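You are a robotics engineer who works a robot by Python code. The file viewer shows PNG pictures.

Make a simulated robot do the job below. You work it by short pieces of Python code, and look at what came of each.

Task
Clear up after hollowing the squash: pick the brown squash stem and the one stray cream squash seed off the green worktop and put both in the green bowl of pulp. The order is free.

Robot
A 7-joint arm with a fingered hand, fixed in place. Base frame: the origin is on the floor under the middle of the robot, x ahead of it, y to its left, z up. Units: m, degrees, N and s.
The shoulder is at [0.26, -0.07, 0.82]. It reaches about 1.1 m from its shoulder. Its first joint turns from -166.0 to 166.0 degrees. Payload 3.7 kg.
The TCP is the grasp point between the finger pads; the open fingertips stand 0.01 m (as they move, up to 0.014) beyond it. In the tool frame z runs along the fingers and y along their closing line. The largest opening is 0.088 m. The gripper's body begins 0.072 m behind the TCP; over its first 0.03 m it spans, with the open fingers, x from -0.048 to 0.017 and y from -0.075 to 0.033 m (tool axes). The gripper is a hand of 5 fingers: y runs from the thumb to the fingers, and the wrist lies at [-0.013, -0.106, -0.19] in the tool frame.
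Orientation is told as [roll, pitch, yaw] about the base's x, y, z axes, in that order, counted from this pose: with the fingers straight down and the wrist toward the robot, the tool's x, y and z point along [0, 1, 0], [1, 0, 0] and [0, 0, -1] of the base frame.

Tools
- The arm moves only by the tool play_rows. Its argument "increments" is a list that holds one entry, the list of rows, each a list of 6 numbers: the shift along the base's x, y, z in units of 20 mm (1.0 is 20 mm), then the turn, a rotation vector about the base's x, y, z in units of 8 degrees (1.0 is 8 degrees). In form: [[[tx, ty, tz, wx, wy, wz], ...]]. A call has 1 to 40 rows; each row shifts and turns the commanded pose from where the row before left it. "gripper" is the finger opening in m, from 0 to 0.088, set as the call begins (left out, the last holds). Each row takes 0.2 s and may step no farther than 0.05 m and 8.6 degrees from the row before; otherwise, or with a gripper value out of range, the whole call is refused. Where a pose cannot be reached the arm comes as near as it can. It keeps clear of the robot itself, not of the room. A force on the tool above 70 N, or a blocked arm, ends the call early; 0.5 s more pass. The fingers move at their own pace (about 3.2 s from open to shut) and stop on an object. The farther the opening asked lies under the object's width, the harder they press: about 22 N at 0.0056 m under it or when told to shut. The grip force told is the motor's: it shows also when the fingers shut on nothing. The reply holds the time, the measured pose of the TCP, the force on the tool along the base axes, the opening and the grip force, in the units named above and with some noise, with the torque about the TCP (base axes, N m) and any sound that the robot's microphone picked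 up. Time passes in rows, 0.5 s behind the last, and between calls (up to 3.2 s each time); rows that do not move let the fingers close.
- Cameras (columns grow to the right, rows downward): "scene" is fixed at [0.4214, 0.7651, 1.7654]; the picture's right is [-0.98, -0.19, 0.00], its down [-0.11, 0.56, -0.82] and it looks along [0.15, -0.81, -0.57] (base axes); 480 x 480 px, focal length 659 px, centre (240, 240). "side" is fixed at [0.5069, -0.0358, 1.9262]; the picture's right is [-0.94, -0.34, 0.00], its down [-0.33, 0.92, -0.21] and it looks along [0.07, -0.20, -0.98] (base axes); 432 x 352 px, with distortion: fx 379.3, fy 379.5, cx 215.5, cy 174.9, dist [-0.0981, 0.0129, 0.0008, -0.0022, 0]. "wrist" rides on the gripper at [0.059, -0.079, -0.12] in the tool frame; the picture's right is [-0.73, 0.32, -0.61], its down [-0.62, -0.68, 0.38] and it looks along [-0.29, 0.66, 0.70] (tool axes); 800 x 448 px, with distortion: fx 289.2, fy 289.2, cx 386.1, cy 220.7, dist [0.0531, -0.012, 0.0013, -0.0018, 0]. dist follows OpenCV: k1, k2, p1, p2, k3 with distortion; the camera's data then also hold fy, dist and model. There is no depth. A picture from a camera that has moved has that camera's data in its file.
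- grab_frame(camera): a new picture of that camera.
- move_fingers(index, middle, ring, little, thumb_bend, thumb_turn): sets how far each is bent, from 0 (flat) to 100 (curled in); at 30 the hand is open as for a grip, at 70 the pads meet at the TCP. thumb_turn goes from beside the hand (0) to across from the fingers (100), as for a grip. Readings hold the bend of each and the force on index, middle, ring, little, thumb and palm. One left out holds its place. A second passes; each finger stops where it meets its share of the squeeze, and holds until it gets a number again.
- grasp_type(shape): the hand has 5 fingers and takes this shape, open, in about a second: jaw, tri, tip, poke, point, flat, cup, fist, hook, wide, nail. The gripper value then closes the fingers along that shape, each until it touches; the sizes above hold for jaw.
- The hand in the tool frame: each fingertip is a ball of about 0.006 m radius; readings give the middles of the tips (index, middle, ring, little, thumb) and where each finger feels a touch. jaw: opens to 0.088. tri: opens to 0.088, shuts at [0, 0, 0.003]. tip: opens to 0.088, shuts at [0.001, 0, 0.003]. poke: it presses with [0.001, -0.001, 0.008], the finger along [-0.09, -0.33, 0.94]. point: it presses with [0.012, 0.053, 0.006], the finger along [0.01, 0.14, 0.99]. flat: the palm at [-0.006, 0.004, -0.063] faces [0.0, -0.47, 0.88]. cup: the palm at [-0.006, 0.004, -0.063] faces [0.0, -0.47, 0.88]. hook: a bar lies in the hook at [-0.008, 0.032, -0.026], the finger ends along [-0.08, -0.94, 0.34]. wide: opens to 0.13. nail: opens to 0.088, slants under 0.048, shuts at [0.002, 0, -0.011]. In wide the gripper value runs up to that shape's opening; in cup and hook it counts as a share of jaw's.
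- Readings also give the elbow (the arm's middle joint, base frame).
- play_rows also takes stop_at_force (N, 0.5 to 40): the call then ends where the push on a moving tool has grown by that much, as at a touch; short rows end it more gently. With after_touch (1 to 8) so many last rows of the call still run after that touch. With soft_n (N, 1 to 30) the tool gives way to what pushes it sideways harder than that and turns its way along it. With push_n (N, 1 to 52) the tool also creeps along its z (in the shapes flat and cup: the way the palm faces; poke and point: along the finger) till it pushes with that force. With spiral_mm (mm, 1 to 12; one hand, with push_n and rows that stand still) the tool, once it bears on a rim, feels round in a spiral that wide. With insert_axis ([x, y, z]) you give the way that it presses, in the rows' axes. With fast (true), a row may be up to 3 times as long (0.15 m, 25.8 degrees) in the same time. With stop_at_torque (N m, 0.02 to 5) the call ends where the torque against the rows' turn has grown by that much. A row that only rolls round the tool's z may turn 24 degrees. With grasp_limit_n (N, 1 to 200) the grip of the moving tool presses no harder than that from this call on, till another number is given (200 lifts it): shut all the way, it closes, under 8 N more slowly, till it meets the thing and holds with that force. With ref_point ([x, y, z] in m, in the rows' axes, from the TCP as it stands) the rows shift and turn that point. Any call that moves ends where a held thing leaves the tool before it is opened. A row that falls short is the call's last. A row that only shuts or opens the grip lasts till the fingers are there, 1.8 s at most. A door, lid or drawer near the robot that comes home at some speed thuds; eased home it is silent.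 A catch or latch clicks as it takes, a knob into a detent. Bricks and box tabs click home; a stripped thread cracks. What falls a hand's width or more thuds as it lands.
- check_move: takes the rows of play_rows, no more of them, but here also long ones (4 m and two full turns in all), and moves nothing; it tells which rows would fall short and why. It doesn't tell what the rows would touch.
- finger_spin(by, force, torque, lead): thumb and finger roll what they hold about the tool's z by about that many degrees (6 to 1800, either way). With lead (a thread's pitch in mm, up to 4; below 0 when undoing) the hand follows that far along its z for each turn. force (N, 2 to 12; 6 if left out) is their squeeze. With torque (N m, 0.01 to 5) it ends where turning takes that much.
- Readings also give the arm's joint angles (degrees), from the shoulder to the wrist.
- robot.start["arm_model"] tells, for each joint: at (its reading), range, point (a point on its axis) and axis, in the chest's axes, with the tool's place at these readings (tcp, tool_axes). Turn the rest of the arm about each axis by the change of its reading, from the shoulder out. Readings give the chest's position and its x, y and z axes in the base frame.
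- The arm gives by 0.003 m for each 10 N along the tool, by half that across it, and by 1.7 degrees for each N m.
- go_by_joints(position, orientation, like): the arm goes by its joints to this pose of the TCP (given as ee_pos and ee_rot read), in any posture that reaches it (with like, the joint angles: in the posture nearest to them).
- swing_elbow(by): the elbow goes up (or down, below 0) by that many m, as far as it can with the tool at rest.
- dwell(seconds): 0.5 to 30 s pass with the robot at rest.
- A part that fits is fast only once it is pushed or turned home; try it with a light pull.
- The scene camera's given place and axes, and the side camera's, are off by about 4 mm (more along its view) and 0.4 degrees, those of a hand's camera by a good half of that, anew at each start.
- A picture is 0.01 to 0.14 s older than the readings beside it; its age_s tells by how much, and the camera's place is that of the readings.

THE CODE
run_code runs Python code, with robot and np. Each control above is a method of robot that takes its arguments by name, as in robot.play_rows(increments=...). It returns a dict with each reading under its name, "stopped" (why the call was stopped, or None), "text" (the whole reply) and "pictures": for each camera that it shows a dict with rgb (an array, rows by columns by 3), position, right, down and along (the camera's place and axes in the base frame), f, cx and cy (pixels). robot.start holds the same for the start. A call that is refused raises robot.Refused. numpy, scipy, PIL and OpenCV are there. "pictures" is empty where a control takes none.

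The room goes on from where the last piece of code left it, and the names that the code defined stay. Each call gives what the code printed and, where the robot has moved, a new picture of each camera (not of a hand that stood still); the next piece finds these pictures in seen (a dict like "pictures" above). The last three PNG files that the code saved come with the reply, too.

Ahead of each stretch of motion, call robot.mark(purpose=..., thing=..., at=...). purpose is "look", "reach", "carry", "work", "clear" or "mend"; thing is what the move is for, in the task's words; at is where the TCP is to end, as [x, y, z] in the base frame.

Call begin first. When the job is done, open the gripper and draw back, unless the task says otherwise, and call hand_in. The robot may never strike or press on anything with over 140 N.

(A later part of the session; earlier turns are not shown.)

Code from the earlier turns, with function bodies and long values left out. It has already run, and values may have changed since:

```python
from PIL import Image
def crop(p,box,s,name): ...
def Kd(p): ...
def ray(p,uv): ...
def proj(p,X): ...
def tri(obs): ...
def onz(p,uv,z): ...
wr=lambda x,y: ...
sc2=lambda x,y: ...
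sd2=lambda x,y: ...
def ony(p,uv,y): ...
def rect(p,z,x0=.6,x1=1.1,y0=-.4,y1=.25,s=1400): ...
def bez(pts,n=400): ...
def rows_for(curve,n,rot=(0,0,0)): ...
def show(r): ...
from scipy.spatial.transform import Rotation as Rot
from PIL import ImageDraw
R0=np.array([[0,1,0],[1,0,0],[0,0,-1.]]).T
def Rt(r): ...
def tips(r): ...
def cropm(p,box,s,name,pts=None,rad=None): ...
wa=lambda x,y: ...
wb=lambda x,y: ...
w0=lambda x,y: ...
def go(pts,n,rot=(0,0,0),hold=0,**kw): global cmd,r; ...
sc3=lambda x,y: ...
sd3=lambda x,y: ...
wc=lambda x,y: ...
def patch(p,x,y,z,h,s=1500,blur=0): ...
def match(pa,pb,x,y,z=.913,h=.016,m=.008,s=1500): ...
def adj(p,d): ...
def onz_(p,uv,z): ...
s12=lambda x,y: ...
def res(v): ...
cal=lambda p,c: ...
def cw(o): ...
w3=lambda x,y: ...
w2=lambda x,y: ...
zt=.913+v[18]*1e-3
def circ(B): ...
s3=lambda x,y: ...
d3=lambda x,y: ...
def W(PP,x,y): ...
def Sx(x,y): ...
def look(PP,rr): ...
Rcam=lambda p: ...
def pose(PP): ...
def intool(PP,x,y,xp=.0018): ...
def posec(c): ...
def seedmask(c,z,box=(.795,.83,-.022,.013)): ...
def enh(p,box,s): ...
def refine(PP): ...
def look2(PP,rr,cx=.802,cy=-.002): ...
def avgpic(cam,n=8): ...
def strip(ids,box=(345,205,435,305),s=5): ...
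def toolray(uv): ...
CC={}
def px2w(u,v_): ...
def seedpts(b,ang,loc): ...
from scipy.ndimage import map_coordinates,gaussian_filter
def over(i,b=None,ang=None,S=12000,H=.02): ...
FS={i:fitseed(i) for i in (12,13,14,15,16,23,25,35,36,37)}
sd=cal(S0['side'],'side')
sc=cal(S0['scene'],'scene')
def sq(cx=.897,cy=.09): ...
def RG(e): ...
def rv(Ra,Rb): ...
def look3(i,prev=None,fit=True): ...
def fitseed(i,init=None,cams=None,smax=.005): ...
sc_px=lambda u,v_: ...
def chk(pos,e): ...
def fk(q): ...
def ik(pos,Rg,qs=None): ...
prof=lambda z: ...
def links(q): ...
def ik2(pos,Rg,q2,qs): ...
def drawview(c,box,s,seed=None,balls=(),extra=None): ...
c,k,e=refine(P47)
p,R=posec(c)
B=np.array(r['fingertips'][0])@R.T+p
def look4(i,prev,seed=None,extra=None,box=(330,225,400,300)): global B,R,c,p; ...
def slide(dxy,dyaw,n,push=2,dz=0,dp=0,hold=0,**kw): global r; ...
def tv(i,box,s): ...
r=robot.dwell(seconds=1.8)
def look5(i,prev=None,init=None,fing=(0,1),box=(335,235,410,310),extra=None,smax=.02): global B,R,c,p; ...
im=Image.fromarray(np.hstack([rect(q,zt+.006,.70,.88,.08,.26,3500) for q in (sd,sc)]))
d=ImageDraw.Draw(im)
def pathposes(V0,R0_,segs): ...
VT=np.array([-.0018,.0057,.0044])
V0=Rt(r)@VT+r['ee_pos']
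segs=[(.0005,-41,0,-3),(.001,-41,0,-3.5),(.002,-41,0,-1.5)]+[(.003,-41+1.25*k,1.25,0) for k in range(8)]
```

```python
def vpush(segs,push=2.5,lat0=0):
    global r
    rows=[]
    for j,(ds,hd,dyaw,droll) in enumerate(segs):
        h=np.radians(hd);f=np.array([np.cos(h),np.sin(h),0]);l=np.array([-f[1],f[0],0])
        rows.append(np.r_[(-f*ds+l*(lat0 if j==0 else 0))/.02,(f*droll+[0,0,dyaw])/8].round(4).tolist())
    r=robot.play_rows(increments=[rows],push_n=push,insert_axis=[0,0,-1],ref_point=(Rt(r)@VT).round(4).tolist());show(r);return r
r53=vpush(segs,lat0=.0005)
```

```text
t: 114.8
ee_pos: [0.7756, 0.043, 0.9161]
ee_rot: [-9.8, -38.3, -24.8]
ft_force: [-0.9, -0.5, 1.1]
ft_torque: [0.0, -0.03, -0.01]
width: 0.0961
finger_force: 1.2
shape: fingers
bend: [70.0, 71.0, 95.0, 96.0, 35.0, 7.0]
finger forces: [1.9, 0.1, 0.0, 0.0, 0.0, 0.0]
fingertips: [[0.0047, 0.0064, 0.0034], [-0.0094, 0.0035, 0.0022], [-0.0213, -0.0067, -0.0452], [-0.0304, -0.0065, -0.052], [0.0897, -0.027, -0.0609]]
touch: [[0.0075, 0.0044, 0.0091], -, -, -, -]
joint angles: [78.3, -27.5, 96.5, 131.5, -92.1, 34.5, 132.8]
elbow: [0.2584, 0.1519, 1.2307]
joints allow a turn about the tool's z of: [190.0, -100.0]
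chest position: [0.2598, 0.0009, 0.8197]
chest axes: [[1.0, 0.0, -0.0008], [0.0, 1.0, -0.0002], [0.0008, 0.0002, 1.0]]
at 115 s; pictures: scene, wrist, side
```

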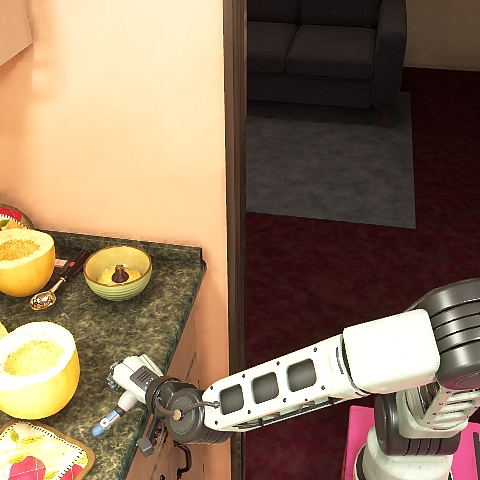

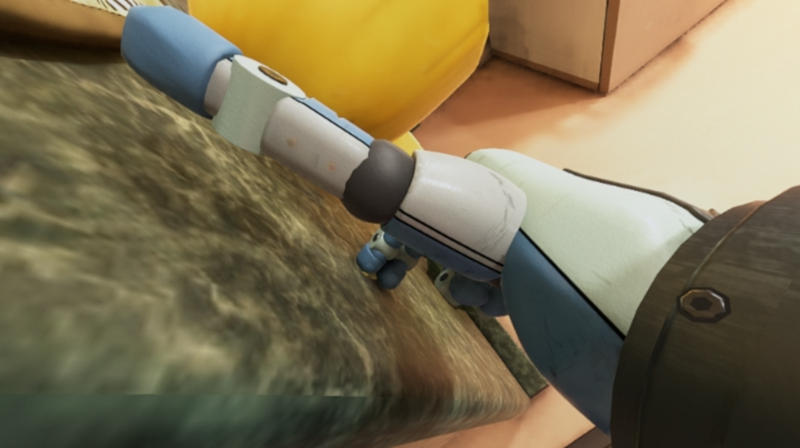

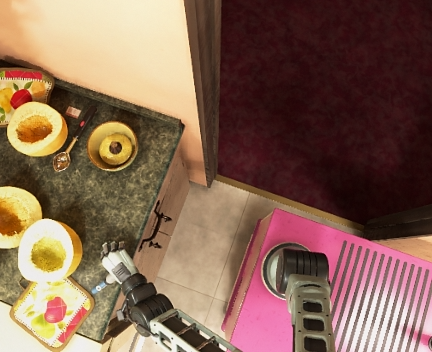

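```python
def vinit(hd):
    V=Rt(r)@VT+r['ee_pos'];h=np.radians(hd);return (V[:2]-.018*np.array([np.cos(h),np.sin(h)]),hd)
P53=dict(seen);look5(53,52,vinit(-31))
```

```text
pnp 137 0.14 [-0.7 -0.3 -1.4]
balls [[783.5, 43.2, 5.8], [773.6, 32.7, 6.8]]
touch 0 [ 2.8  0.7 -6. ] [786.2, 43.9, -0.2]
seed [0.7735 0.0497] -77.6 balls in seed frame [[8.5, 8.3], [16.7, -3.5]]
at 115 s; pictures: a.png, b.png
```

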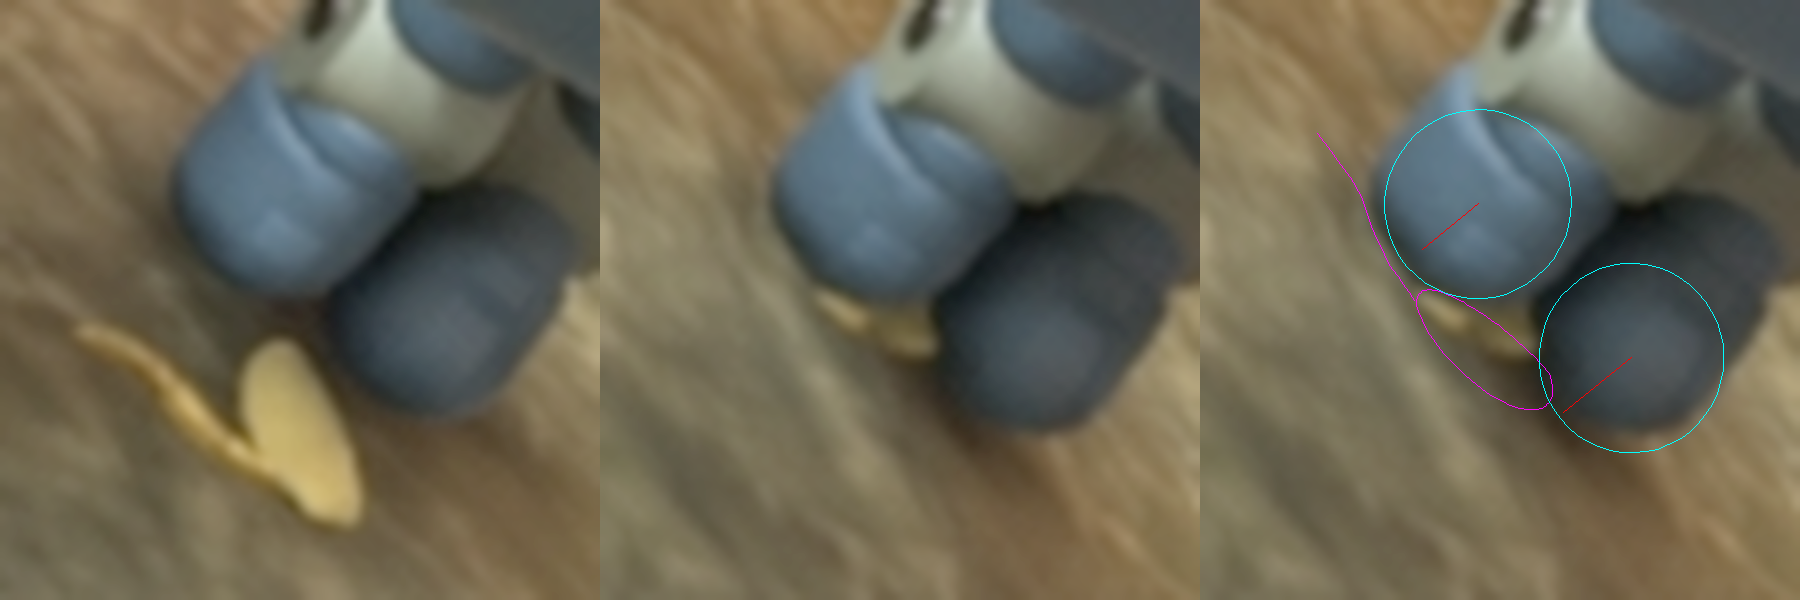

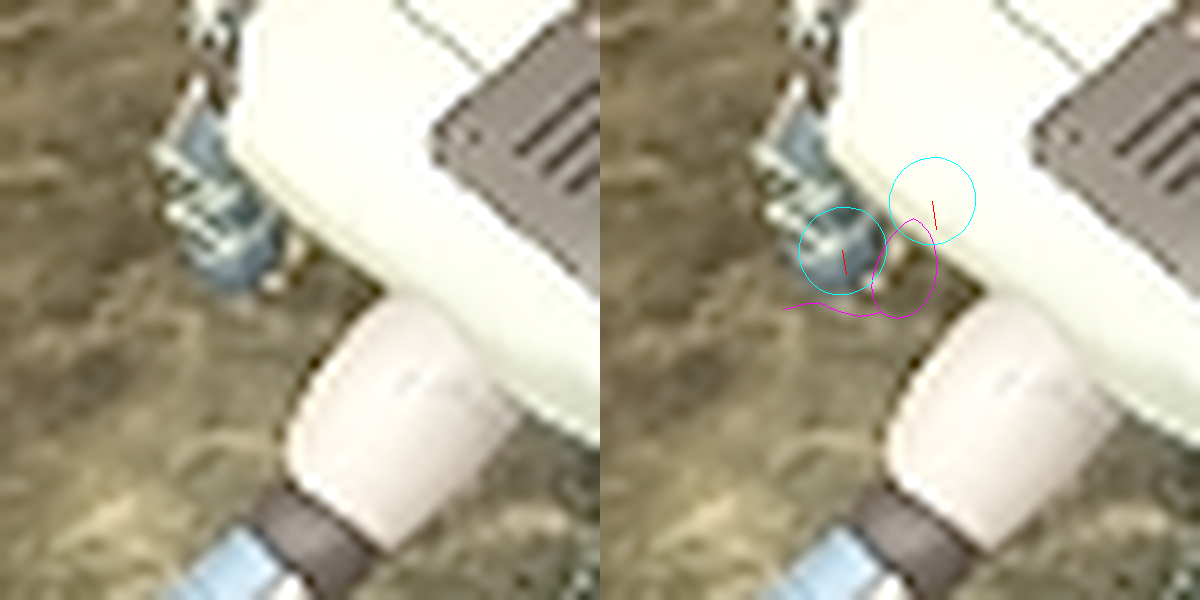

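```python
Rg=RG([-2,-44,-36]);IT=np.array([.0052,.0062,.0036])
tgt=np.array([.7875,.0325,zt+.0115])-Rg@IT
robot.mark(purpose="mend",thing="cream squash seed",at=tgt.round(4).tolist())
X=(np.array([r['fingertips'][4],[.059,-.079,-.12],[-.013,-.106,-.19]]))@Rg.T+tgt-[0,0,zt+.005];print(X.round(3))
r=robot.move_fingers(middle=80)
cmd=np.array(r['ee_pos'])-[0,0,.0005]
go([cmd+[0,0,.006],tgt],6,rot=rv(Rt(r),Rg));r54=r
```

```text
[[0.785 0.142 0.028]
 [0.704 0.165 0.035]
 [0.606 0.15  0.068]]
t: 117.8
ee_pos: [0.7785, 0.0334, 0.9187]
ee_rot: [-2.2, -44.1, -35.7]
ft_force: [0.6, -0.1, 0.1]
ft_torque: [-0.05, -0.02, -0.04]
width: 0.097
finger_force: 0.1
shape: fingers
bend: [69.0, 81.0, 95.0, 96.0, 35.0, 7.0]
finger forces: [0.0, 0.1, 0.1, 0.0, 0.0, 0.0]
fingertips: [[0.0055, 0.0057, 0.0033], [-0.0069, -0.0139, -0.0117], [-0.0213, -0.0067, -0.0452], [-0.03, -0.0074, -0.0514], [0.0897, -0.027, -0.0609]]
joint angles: [80.7, -32.4, 97.6, 131.6, -91.5, 37.7, 143.2]
elbow: [0.2622, 0.1879, 1.2101]
joints allow a turn about the tool's z of: [180.0, -110.0]
chest position: [0.2598, 0.0011, 0.8196]
chest axes: [[1.0, 0.0, -0.0009], [0.0, 1.0, -0.0004], [0.0009, 0.0004, 1.0]]
at 118 s; pictures: scene, wrist, side
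```

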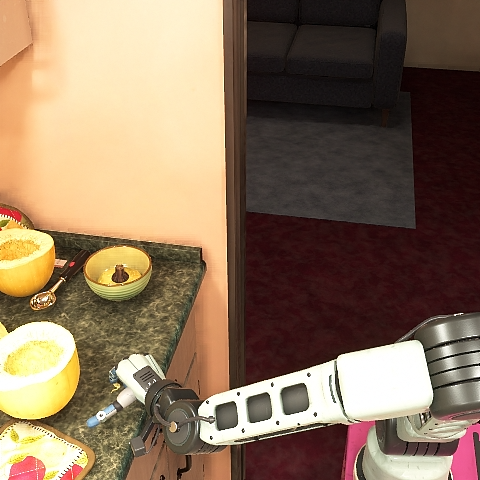

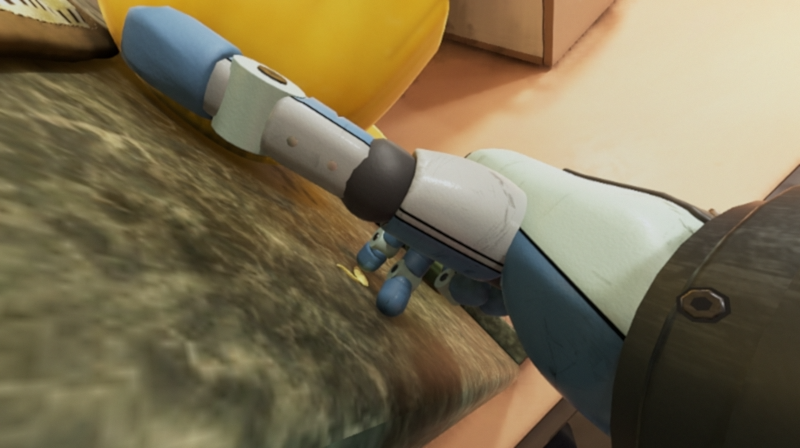

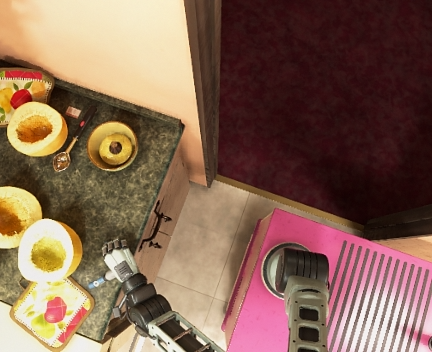

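```python
P54=dict(seen);look5(54,53,([.7785,.039],-37),fing=(0,),box=(330,230,405,305))
```

```text
pnp 166 0.13 [-0.2 -0.1 -1.3]
balls [[786.8, 33.8, 9.2]]
seed [0.7757 0.0389] -31.7 balls in seed frame [[12.1, 1.5]]
at 118 s; pictures: a.png, b.png
```

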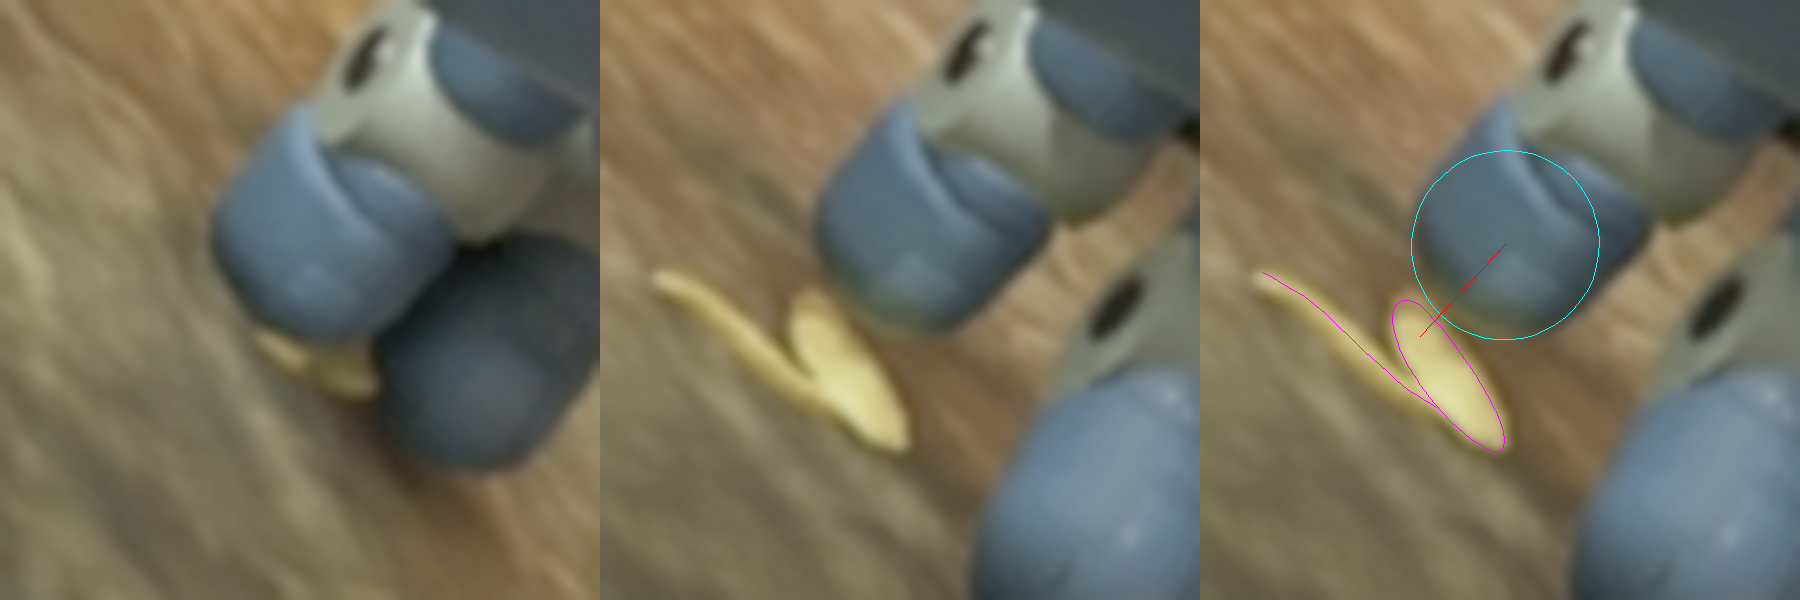

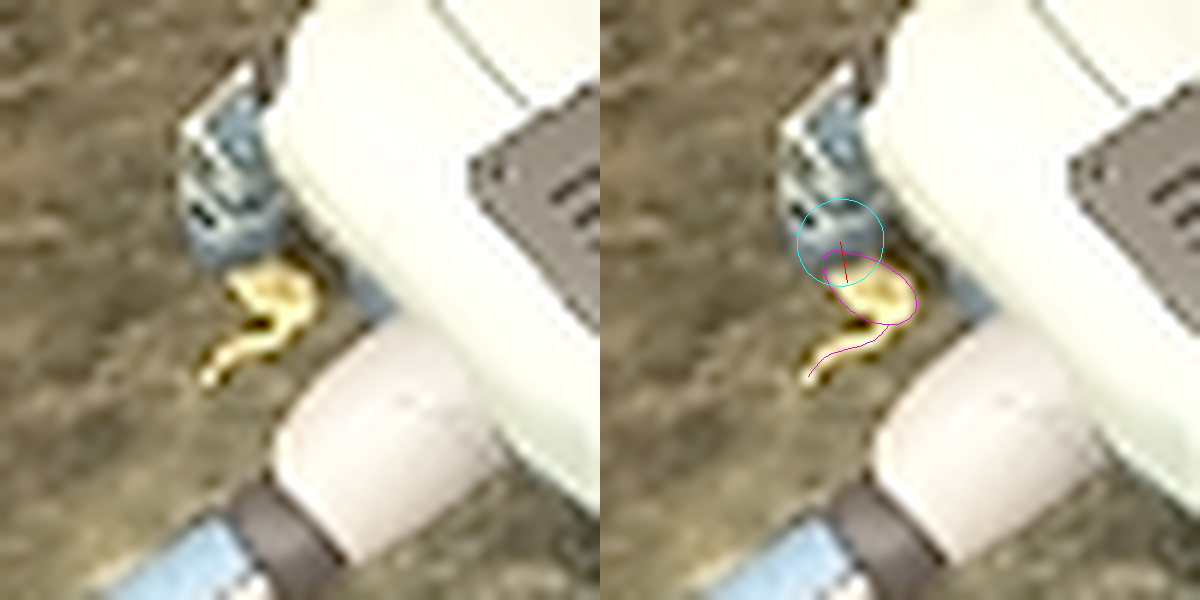

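```python
r=robot.move_fingers(middle=96);show(r)
b,a=FS[54];a=np.radians(a);ea=np.array([np.cos(a),np.sin(a)]);en=np.array([-ea[1],ea[0]])
Rn=RG([-2,-44,-32]);dl=np.r_[-en*.0014-ea*.002,0]+Rg@IT-Rn@IT
robot.mark(purpose="reach",thing="cream squash seed",at=(cmd+dl-[0,0,.002]).round(4).tolist())
go([cmd+dl],3,rot=rv(Rg,Rn));Rg=Rn;r55=r;print((tips(r)-[0,0,zt]).round(4))
```

```text
t: 119.0
ee_pos: [0.7785, 0.0334, 0.9187]
ee_rot: [-2.2, -44.2, -35.7]
ft_force: [0.0, 0.3, -0.7]
mean force: [0.18, -0.16, -0.19]
ft_torque: [0.0, 0.0, -0.02]
width: 0.097
finger_force: 0.1
shape: fingers
bend: [69.0, 87.0, 95.0, 96.0, 35.0, 7.0]
finger forces: [0.0, 0.0, 0.0, 0.1, 0.1, 0.0]
fingertips: [[0.0055, 0.0057, 0.0033], [-0.0083, -0.0164, -0.0258], [-0.0213, -0.0067, -0.0452], [-0.03, -0.0074, -0.0514], [0.0897, -0.027, -0.0609]]
joint angles: [80.7, -32.4, 97.6, 131.6, -91.5, 37.7, 143.3]
elbow: [0.2622, 0.1879, 1.2101]
chest position: [0.2598, 0.0011, 0.8196]
chest axes: [[1.0, 0.0, -0.0009], [0.0, 1.0, -0.0004], [0.0009, 0.0004, 1.0]]
t: 120.1
ee_pos: [0.7764, 0.0321, 0.9174]
ee_rot: [-2.3, -44.1, -31.7]
ft_force: [-0.1, -1.3, -0.6]
ft_torque: [-0.01, -0.02, -0.02]
width: 0.097
finger_force: 0.0
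shape: fingers
bend: [69.0, 94.0, 95.0, 96.0, 35.0, 7.0]
finger forces: [0.1, 0.0, 0.1, 0.1, 0.0, 0.1]
fingertips: [[0.0055, 0.0057, 0.0033], [-0.0086, -0.0112, -0.0393], [-0.0213, -0.0067, -0.0452], [-0.03, -0.0074, -0.0514], [0.0897, -0.027, -0.0609]]
joint angles: [79.2, -30.6, 96.0, 133.8, -99.6, 36.6, 148.5]
elbow: [0.2543, 0.1759, 1.2178]
joints allow a turn about the tool's z of: [190.0, -70.0]
chest position: [0.2598, 0.0011, 0.8196]
chest axes: [[1.0, 0.0, -0.0009], [0.0, 1.0, -0.0003], [0.0009, 0.0003, 1.0]]
[[0.7848 0.0332 0.0092]
 [0.7424 0.0448 0.0284]
 [0.7348 0.0349 0.0362]
 [0.7261 0.0304 0.0404]
 [0.7744 0.1416 0.0301]]
at 120 s; pictures: scene, wrist, side
```

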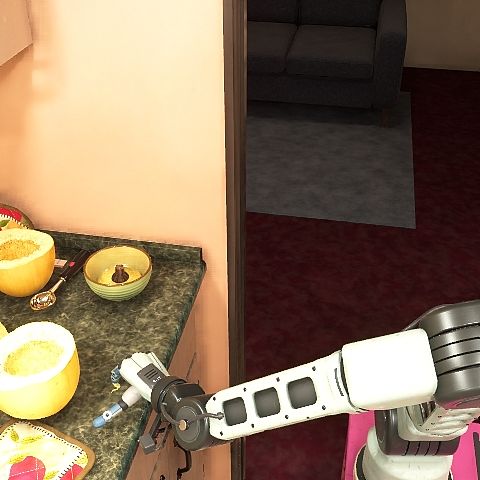

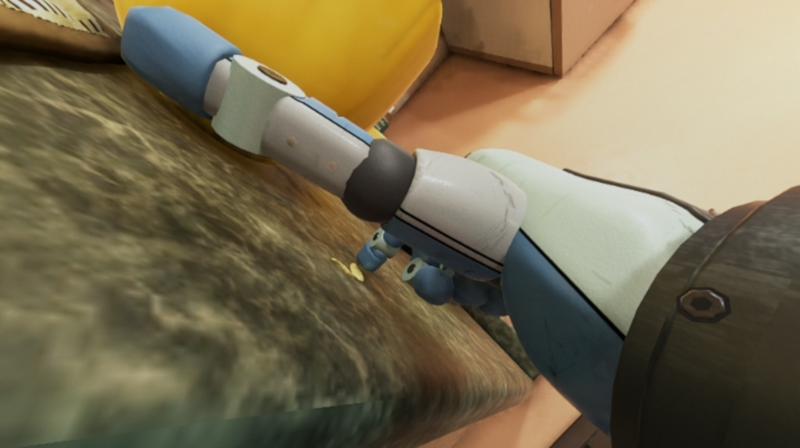

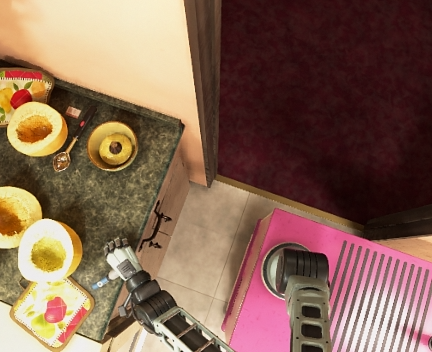

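```python
P55=dict(seen);look5(55,54,fing=(0,),box=(330,230,405,305))
print(fitseed(55,FS[54],[CC[54],CC[55],cal(P55['scene'],'scene'),cal(P54['scene'],'scene')],smax=.008))
```

```text
pnp 200 0.13 [-0.9 -0.3  0.2]
balls [[783.8, 32.9, 9.4]]
seed [0.7762 0.0379] -30.0 balls in seed frame [[9.1, -0.5]]
(array([0.77612922, 0.03812034]), np.float64(-29.132412736981777))
at 120 s; pictures: a.png, b.png
```

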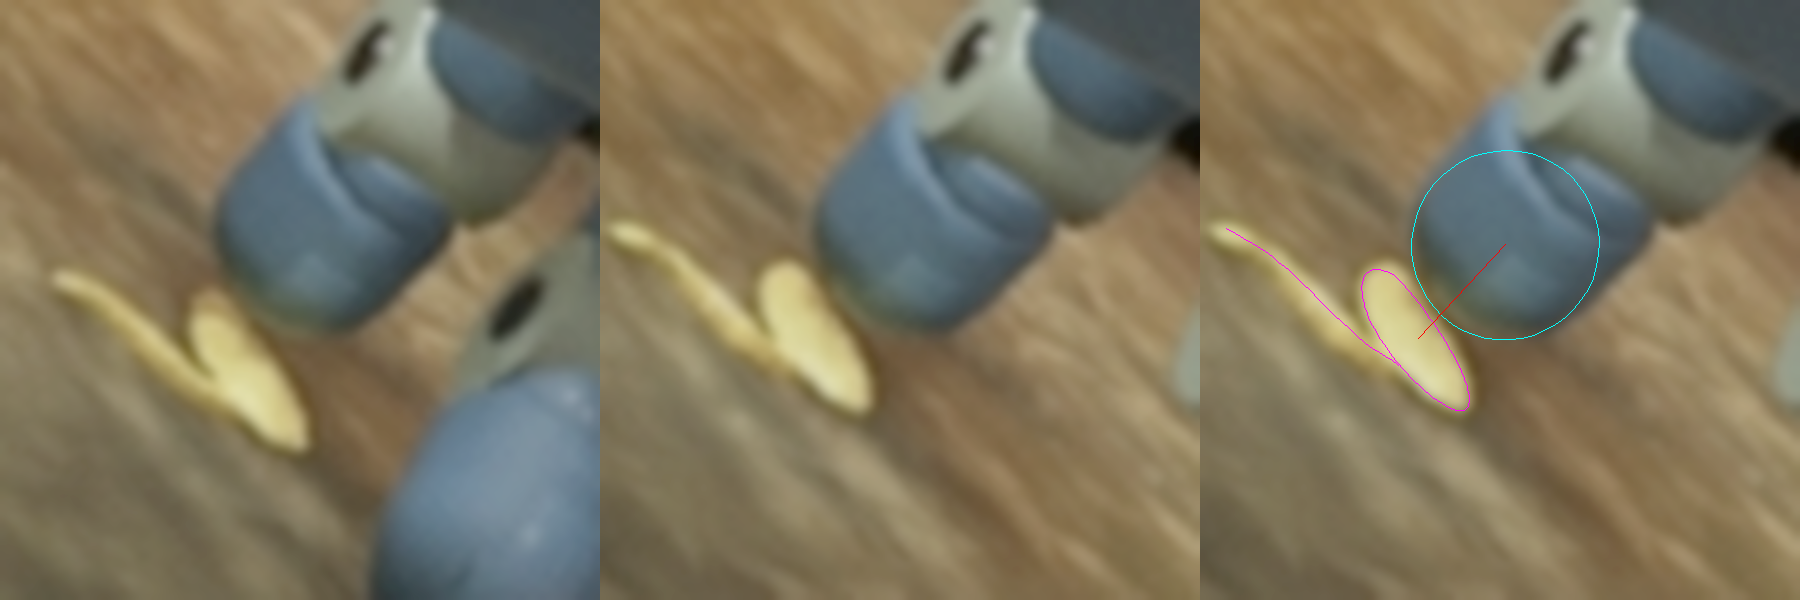

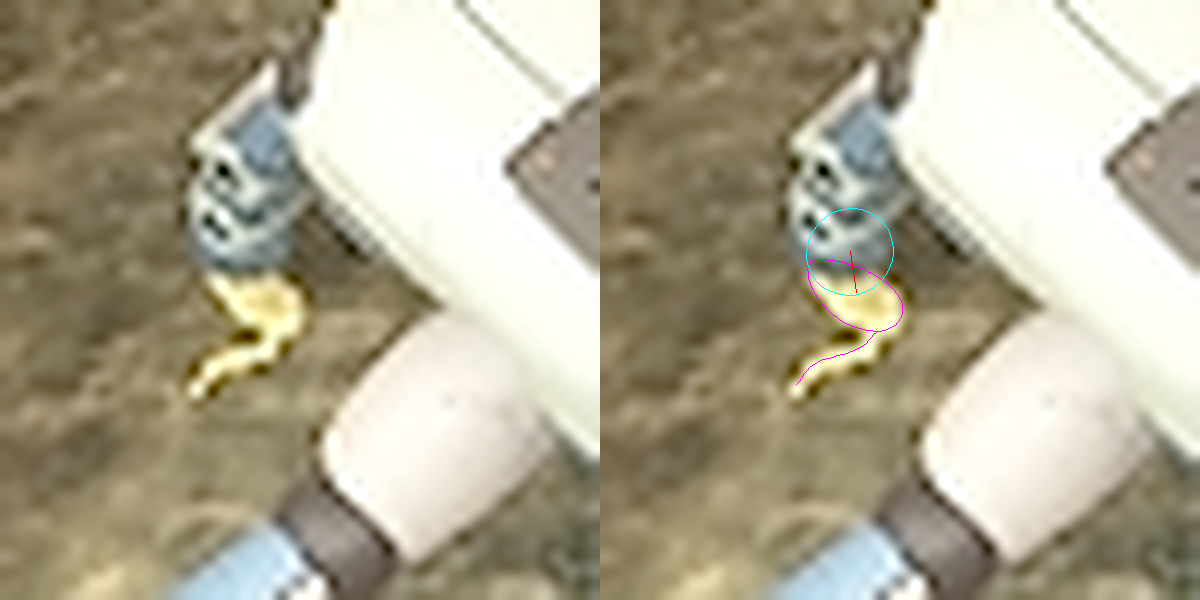

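```python
go([cmd+[.0005,0,-.003]],3);r56=r
```

```text
t: 121.2
ee_pos: [0.7745, 0.033, 0.9139]
ee_rot: [-2.3, -44.1, -31.7]
ft_force: [-0.7, 0.2, 0.4]
ft_torque: [0.0, 0.03, -0.02]
width: 0.0963
finger_force: 0.7
shape: fingers
bend: [70.0, 96.0, 95.0, 96.0, 35.0, 7.0]
finger forces: [0.5, 0.1, 0.0, 0.0, 0.0, 0.1]
fingertips: [[0.0047, 0.0052, 0.0032], [-0.0071, -0.0091, -0.0436], [-0.0213, -0.0067, -0.0452], [-0.03, -0.0074, -0.0514], [0.0897, -0.027, -0.0609]]
touch: [[0.0063, 0.0018, 0.0069], -, -, -, -]
joint angles: [79.5, -30.9, 96.5, 134.0, -99.7, 36.6, 149.1]
elbow: [0.2545, 0.1755, 1.2177]
joints allow a turn about the tool's z of: [190.0, -70.0]
chest position: [0.2598, 0.0011, 0.8196]
chest axes: [[1.0, 0.0, -0.0009], [0.0, 1.0, -0.0003], [0.0009, 0.0003, 1.0]]
at 121 s; pictures: scene, wrist, side
```

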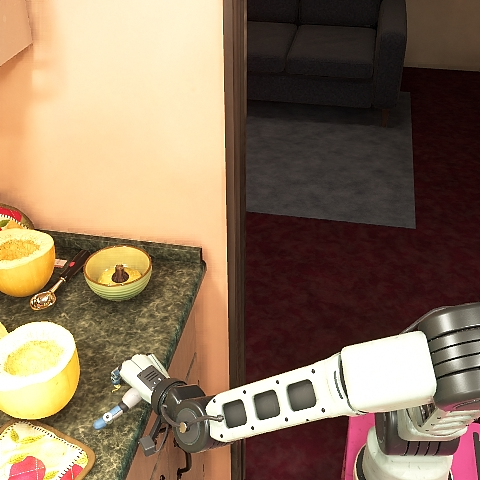

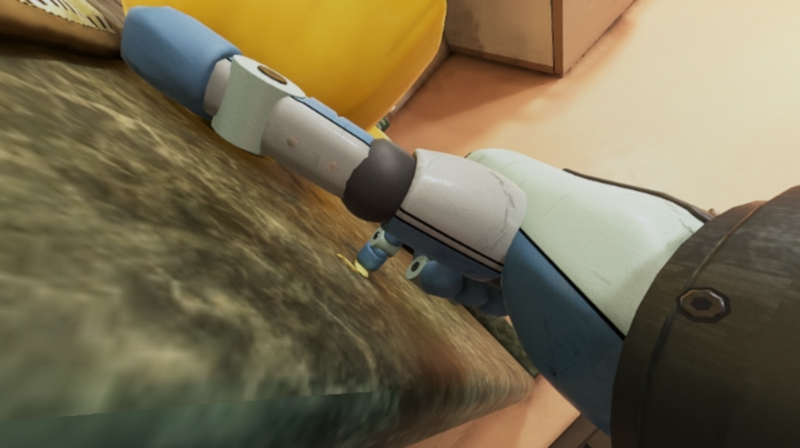

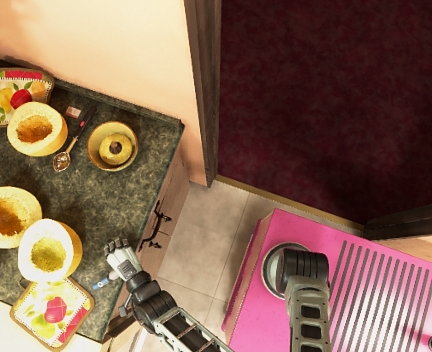

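```python
P56=dict(seen);look5(56,55,fing=(0,),box=(330,230,405,305),smax=.005)
```

```text
pnp 186 0.14 [ 0.6 -0.3  0.5]
balls [[782.7, 33.4, 6.0]]
touch 0 [ 0.9  1.1 -5.1] [783.6, 34.5, 0.9]
seed [0.7759 0.0385] -26.4 balls in seed frame [[8.4, -1.6]]
at 121 s; pictures: a.png, b.png
```

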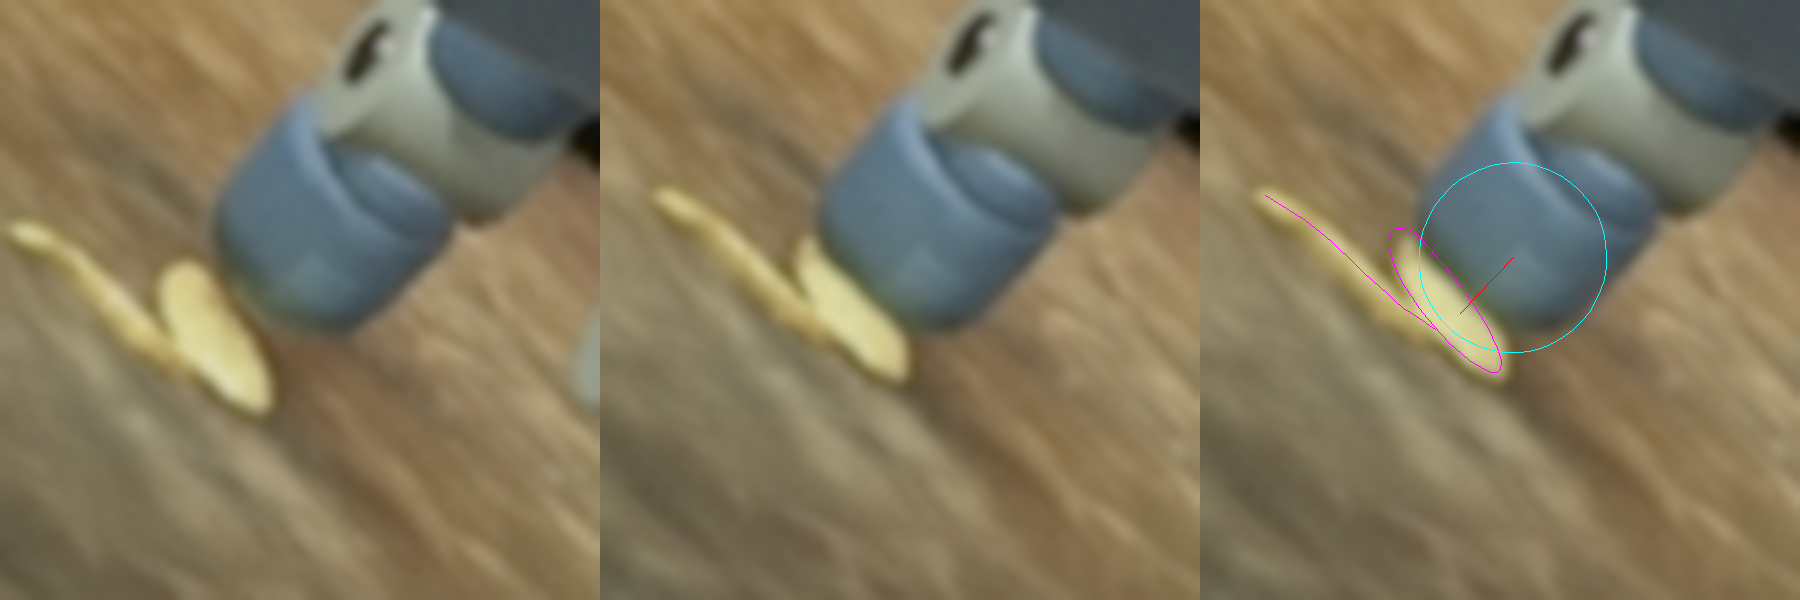

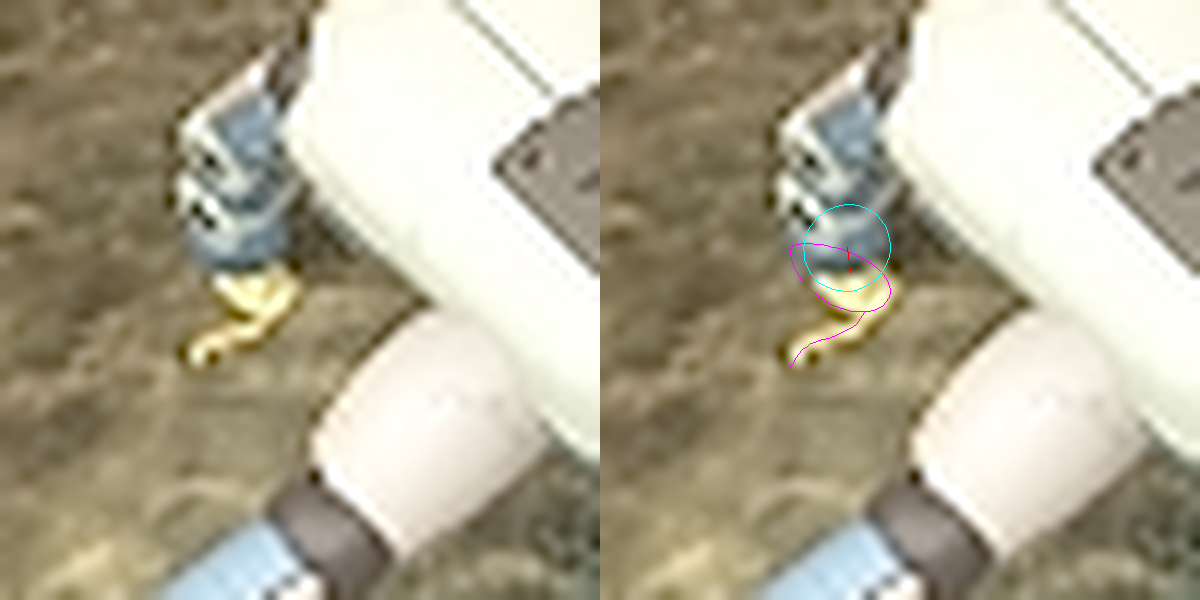

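```python
robot.mark(purpose="work",thing="cream squash seed",at=[0.735,0.052,0.914])
ea=np.array([np.cos(np.radians(-30)),np.sin(np.radians(-30))])
go([cmd+[0,0,-.001],cmd+np.r_[-ea*.006,-.001]],4,hold=3);r57=r
```

```text
t: 122.7
ee_pos: [0.7705, 0.0352, 0.9134]
ee_rot: [-2.3, -44.1, -31.7]
ft_force: [0.1, 0.4, 0.3]
mean force: [-0.12, 0.17, 0.56]
ft_torque: [0.03, 0.0, -0.04]
width: 0.0975
finger_force: 0.4
shape: fingers
bend: [70.0, 96.0, 95.0, 96.0, 35.0, 7.0]
finger forces: [0.1, 0.1, 0.1, 0.1, 0.1, 0.0]
fingertips: [[0.0031, 0.0067, 0.0032], [-0.0071, -0.0091, -0.0436], [-0.0213, -0.0067, -0.0452], [-0.03, -0.0074, -0.0514], [0.0897, -0.027, -0.0609]]
joint angles: [78.7, -31.0, 96.3, 134.4, -99.2, 36.9, 149.0]
elbow: [0.2573, 0.1757, 1.2197]
joints allow a turn about the tool's z of: [190.0, -70.0]
chest position: [0.2598, 0.0011, 0.8196]
chest axes: [[1.0, 0.0, -0.0009], [0.0, 1.0, -0.0003], [0.0009, 0.0003, 1.0]]
at 123 s; pictures: scene, wrist, side
```

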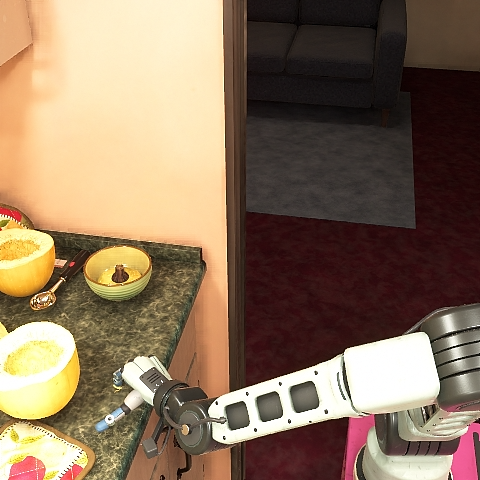

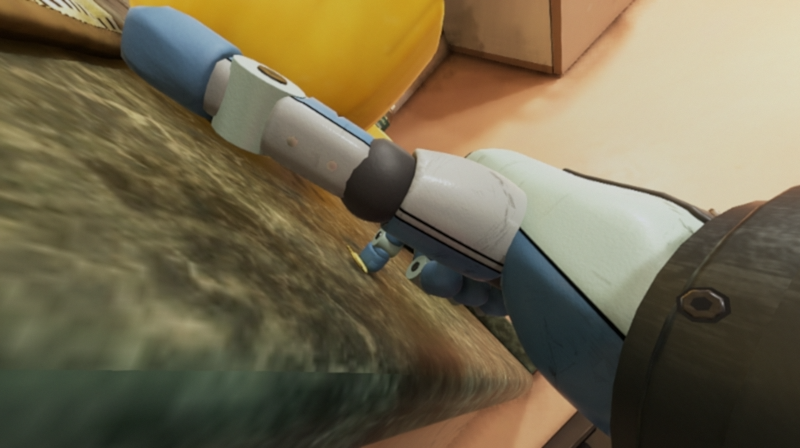

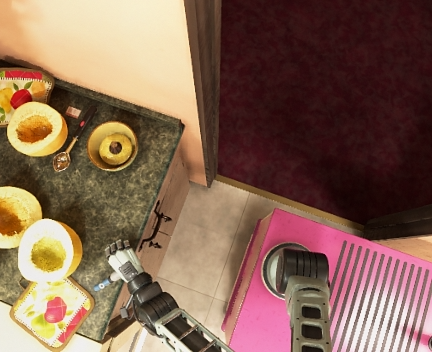

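```python
P57=dict(seen);look5(57,56,fing=(0,),box=(330,230,405,305),smax=.005)
```

```text
pnp 162 0.14 [ 0.2 -0.3 -0.5]
balls [[778.3, 33.6, 5.6]]
seed [0.7735 0.0393] -9.5 balls in seed frame [[5.7, -4.8]]
at 123 s; pictures: a.png, b.png
```

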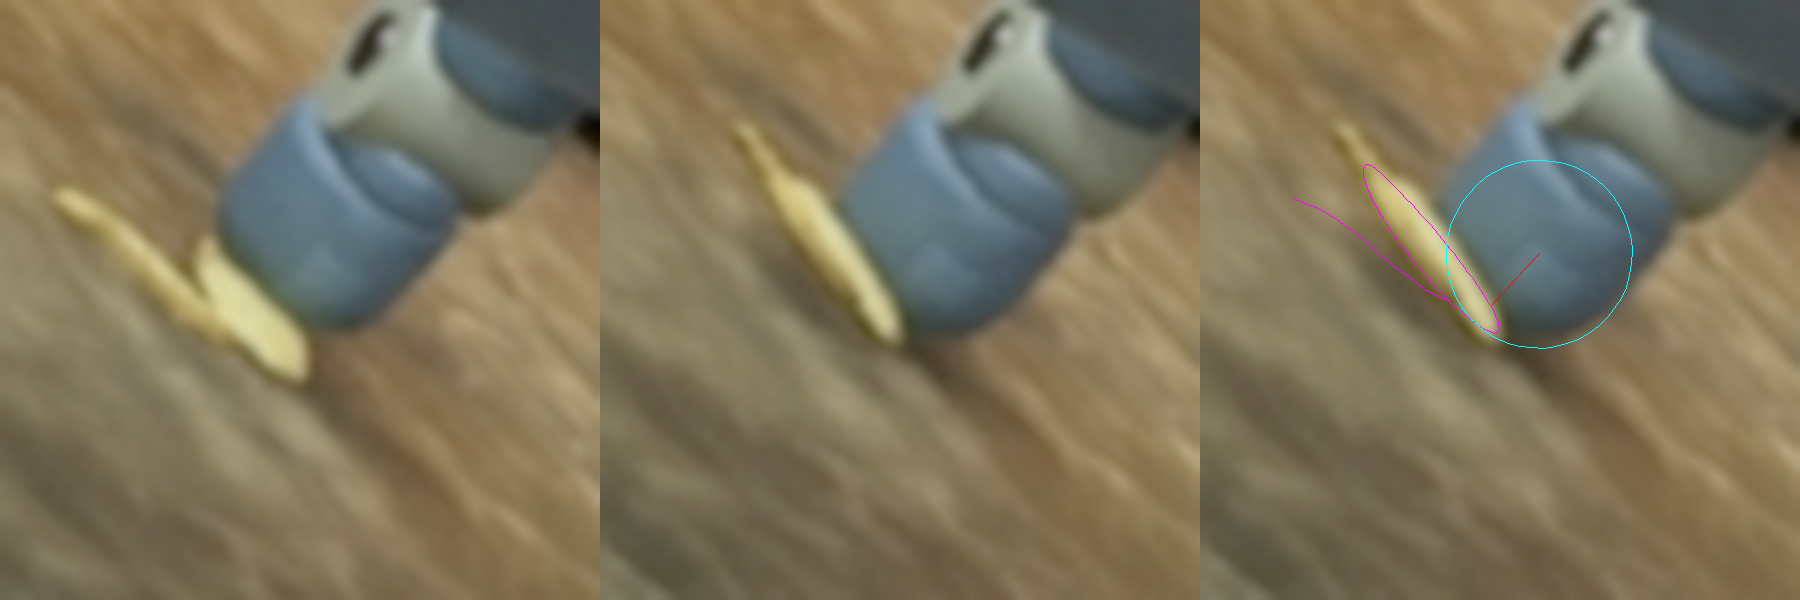

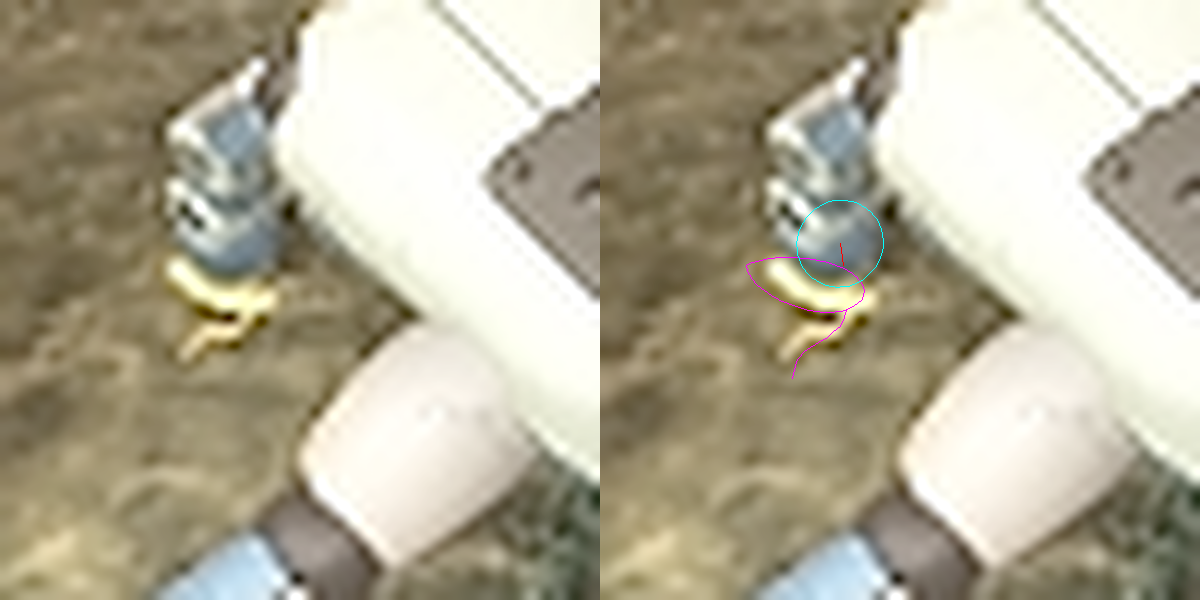

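```python
Rg=RG([0,-8,-24]);NT=np.array([.005,.0052,.0098])   # index nail edge, tool frame
tgt=np.array([.7185,.06,zt+.005])-Rg@NT
robot.mark(purpose="look",thing="front edge of the green worktop",at=(tgt-[0,0,.005]).round(4).tolist())
pts=[cmd+[0,0,.016],tgt+[0,0,.008],tgt]
rows2=rows_for(bez([cmd]+pts),10,rv(Rt(r),Rg));ck=robot.check_move(increments=[rows2])['text'];print(ck)
if ck.startswith('every'):
    go(pts,10,rot=rv(Rt(r),Rg))
    if not r['stopped']:
        r=robot.play_rows(increments=[[[0,0,-.06,0,0,0]]*13],stop_at_force=1.5);show(r);r58=r;print(Rt(r)@NT+r['ee_pos']-[0,0,zt])
```

```text
every row is in reach
fingertips at the last pose, as now bent (base frame): [[0.717, 0.059, 0.919], [0.692, 0.057, 0.963], [0.69, 0.044, 0.966], [0.684, 0.037, 0.972], [0.714, 0.155, 0.978]]
t: 125.2
ee_pos: [0.7086, 0.0584, 0.9223]
ee_rot: [0.1, -8.1, -24.3]
ft_force: [-0.1, 0.3, -0.5]
ft_torque: [-0.03, -0.02, -0.01]
width: 0.0962
finger_force: 0.1
shape: fingers
bend: [70.0, 96.0, 95.0, 96.0, 35.0, 7.0]
finger forces: [0.0, 0.1, 0.0, 0.0, 0.0, 0.1]
fingertips: [[0.0051, 0.0061, 0.0023], [-0.0071, -0.0091, -0.0436], [-0.0213, -0.0067, -0.0452], [-0.03, -0.0074, -0.0514], [0.0897, -0.027, -0.0609]]
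joint angles: [34.2, -10.7, 55.7, 129.0, -45.6, 32.9, 81.7]
elbow: [0.2282, -0.0049, 1.2825]
joints allow a turn about the tool's z of: [100.0, -30.0]
chest position: [0.2615, 0.0008, 0.819]
chest axes: [[1.0, 0.0, -0.0009], [0.0, 1.0, 0.0], [0.0009, 0.0, 1.0]]
t: 127.8
ee_pos: [0.7091, 0.0576, 0.9111]
ee_rot: [0.1, -8.1, -24.3]
ft_force: [0.1, 0.6, 0.9]
ft_torque: [0.0, -0.02, 0.0]
width: 0.0967
finger_force: 0.6
shape: fingers
bend: [69.0, 96.0, 95.0, 96.0, 35.0, 7.0]
finger forces: [1.4, 0.1, 0.0, 0.1, 0.0, 0.0]
fingertips: [[0.0048, 0.0057, 0.0039], [-0.0071, -0.0091, -0.0436], [-0.0213, -0.0067, -0.0452], [-0.03, -0.0074, -0.0514], [0.0897, -0.027, -0.0609]]
touch: [[0.009, 0.0071, 0.01], -, -, -, -]
joint angles: [35.5, -10.0, 57.5, 129.9, -48.3, 32.3, 84.7]
elbow: [0.2322, -0.0088, 1.2823]
joints allow a turn about the tool's z of: [100.0, -30.0]
chest position: [0.2615, 0.0008, 0.8191]
chest axes: [[1.0, 0.0, -0.0008], [0.0, 1.0, 0.0], [0.0008, 0.0, 1.0]]
stopped in row 10: the force on the tool changed by as much as was asked; the commanded pose now lies on the row's line, as far along as the tool got
[ 0.717114    0.05948635 -0.00747519]
at 128 s; pictures: scene, wrist, side
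```

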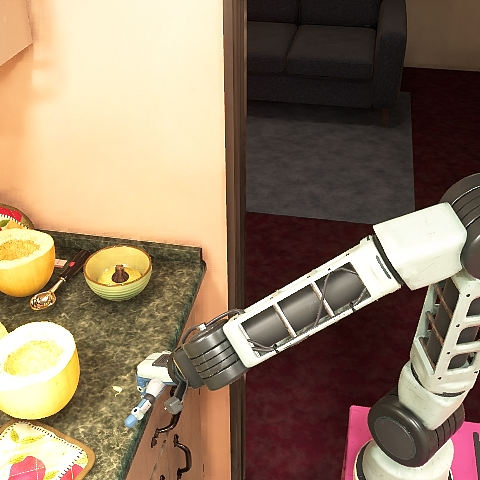

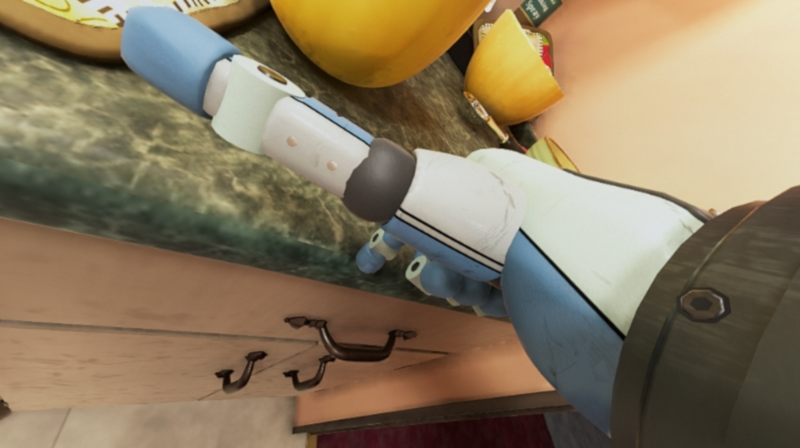

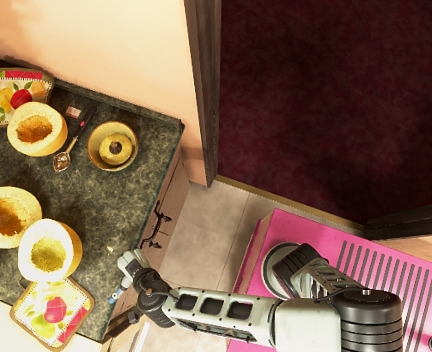

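```python
P58=dict(seen);c,k,e=refine(P58);CC[58]=c;p,R=posec(c);print(k,e,((p-r['ee_pos'])*1000).round(1));print('touch',((R@r['touch'][0]+p-[0,0,zt])*1000).round(1))
s58,_=avgpic('scene',4);d58,_=avgpic('side',4);s58=cal(s58,'scene');d58=cal(d58,'side')
for cams in ([s58],[d58],[s58,d58]): FS[58]=fitseed(58,([.774,.04],-24),cams,smax=.02);print(FS[58])
u=proj(s58,[.78,.04,zt])[0].astype(int);w=proj(d58,[.78,.04,zt])[0].astype(int)
Image.fromarray(np.hstack([drawview(s58,(u[0]-15,u[1]-15,u[0]+15,u[1]+15),20,FS[58]),drawview(d58,(w[0]-10,w[1]-10,w[0]+10,w[1]+10),30,FS[58])])).save('a.png')
# edge profile by photo-consistency between wrist views
from scipy.ndimage import uniform_filter1d
ys=np.arange(.02,.045,.0003)
def samp(c,x,z):
    g=np.asarray(c['rgb'],float).mean(2);s=map_coordinates(g,proj(c,np.c_[np.full(len(ys),x),ys,np.full(len(ys),z)]).T[::-1],order=1);s=s-uniform_filter1d(s,25);return s/(np.linalg.norm(s)+1e-6)
ys=np.arange(-.01,.07,.0003)
for x in np.arange(.718,.746,.002):
    zs=np.arange(-.016,.003,.00025);sc_=[sum(samp(CC[i],x+dx,zt+z)@samp(CC[j],x+dx,zt+z) for i,j in ((39,37),(12,36),(14,49),(40,53)) for dx in (-.0004,.0004))/8 for z in zs]
    print(round(x,3),round(zs[np.argmax(sc_)]*1000,1),round(max(sc_),2))
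```

```text
93 0.10584383581512213 [ 0.3 -0.4  0.4]
touch [720.8  62.   -7. ]
(array([0.77016445, 0.0441808 ]), np.float64(-15.552183397728397))
(array([0.7708116 , 0.04454562]), np.float64(-15.05990663497549))
(array([0.770375  , 0.04423776]), np.float64(-15.484317155727215))
0.718 -7.2 0.54
0.72 -4.2 0.63
0.722 -3.0 0.6
0.724 -1.7 0.58
0.726 -1.0 0.79
0.728 -0.5 0.84
0.73 -0.2 0.81
0.732 0.0 0.76
0.734 0.0 0.8
0.736 0.0 0.8
0.738 0.0 0.83
0.74 0.0 0.81
0.742 0.0 0.83
0.744 0.0 0.84
0.746 0.0 0.86
at 128 s; pictures: a.png
```

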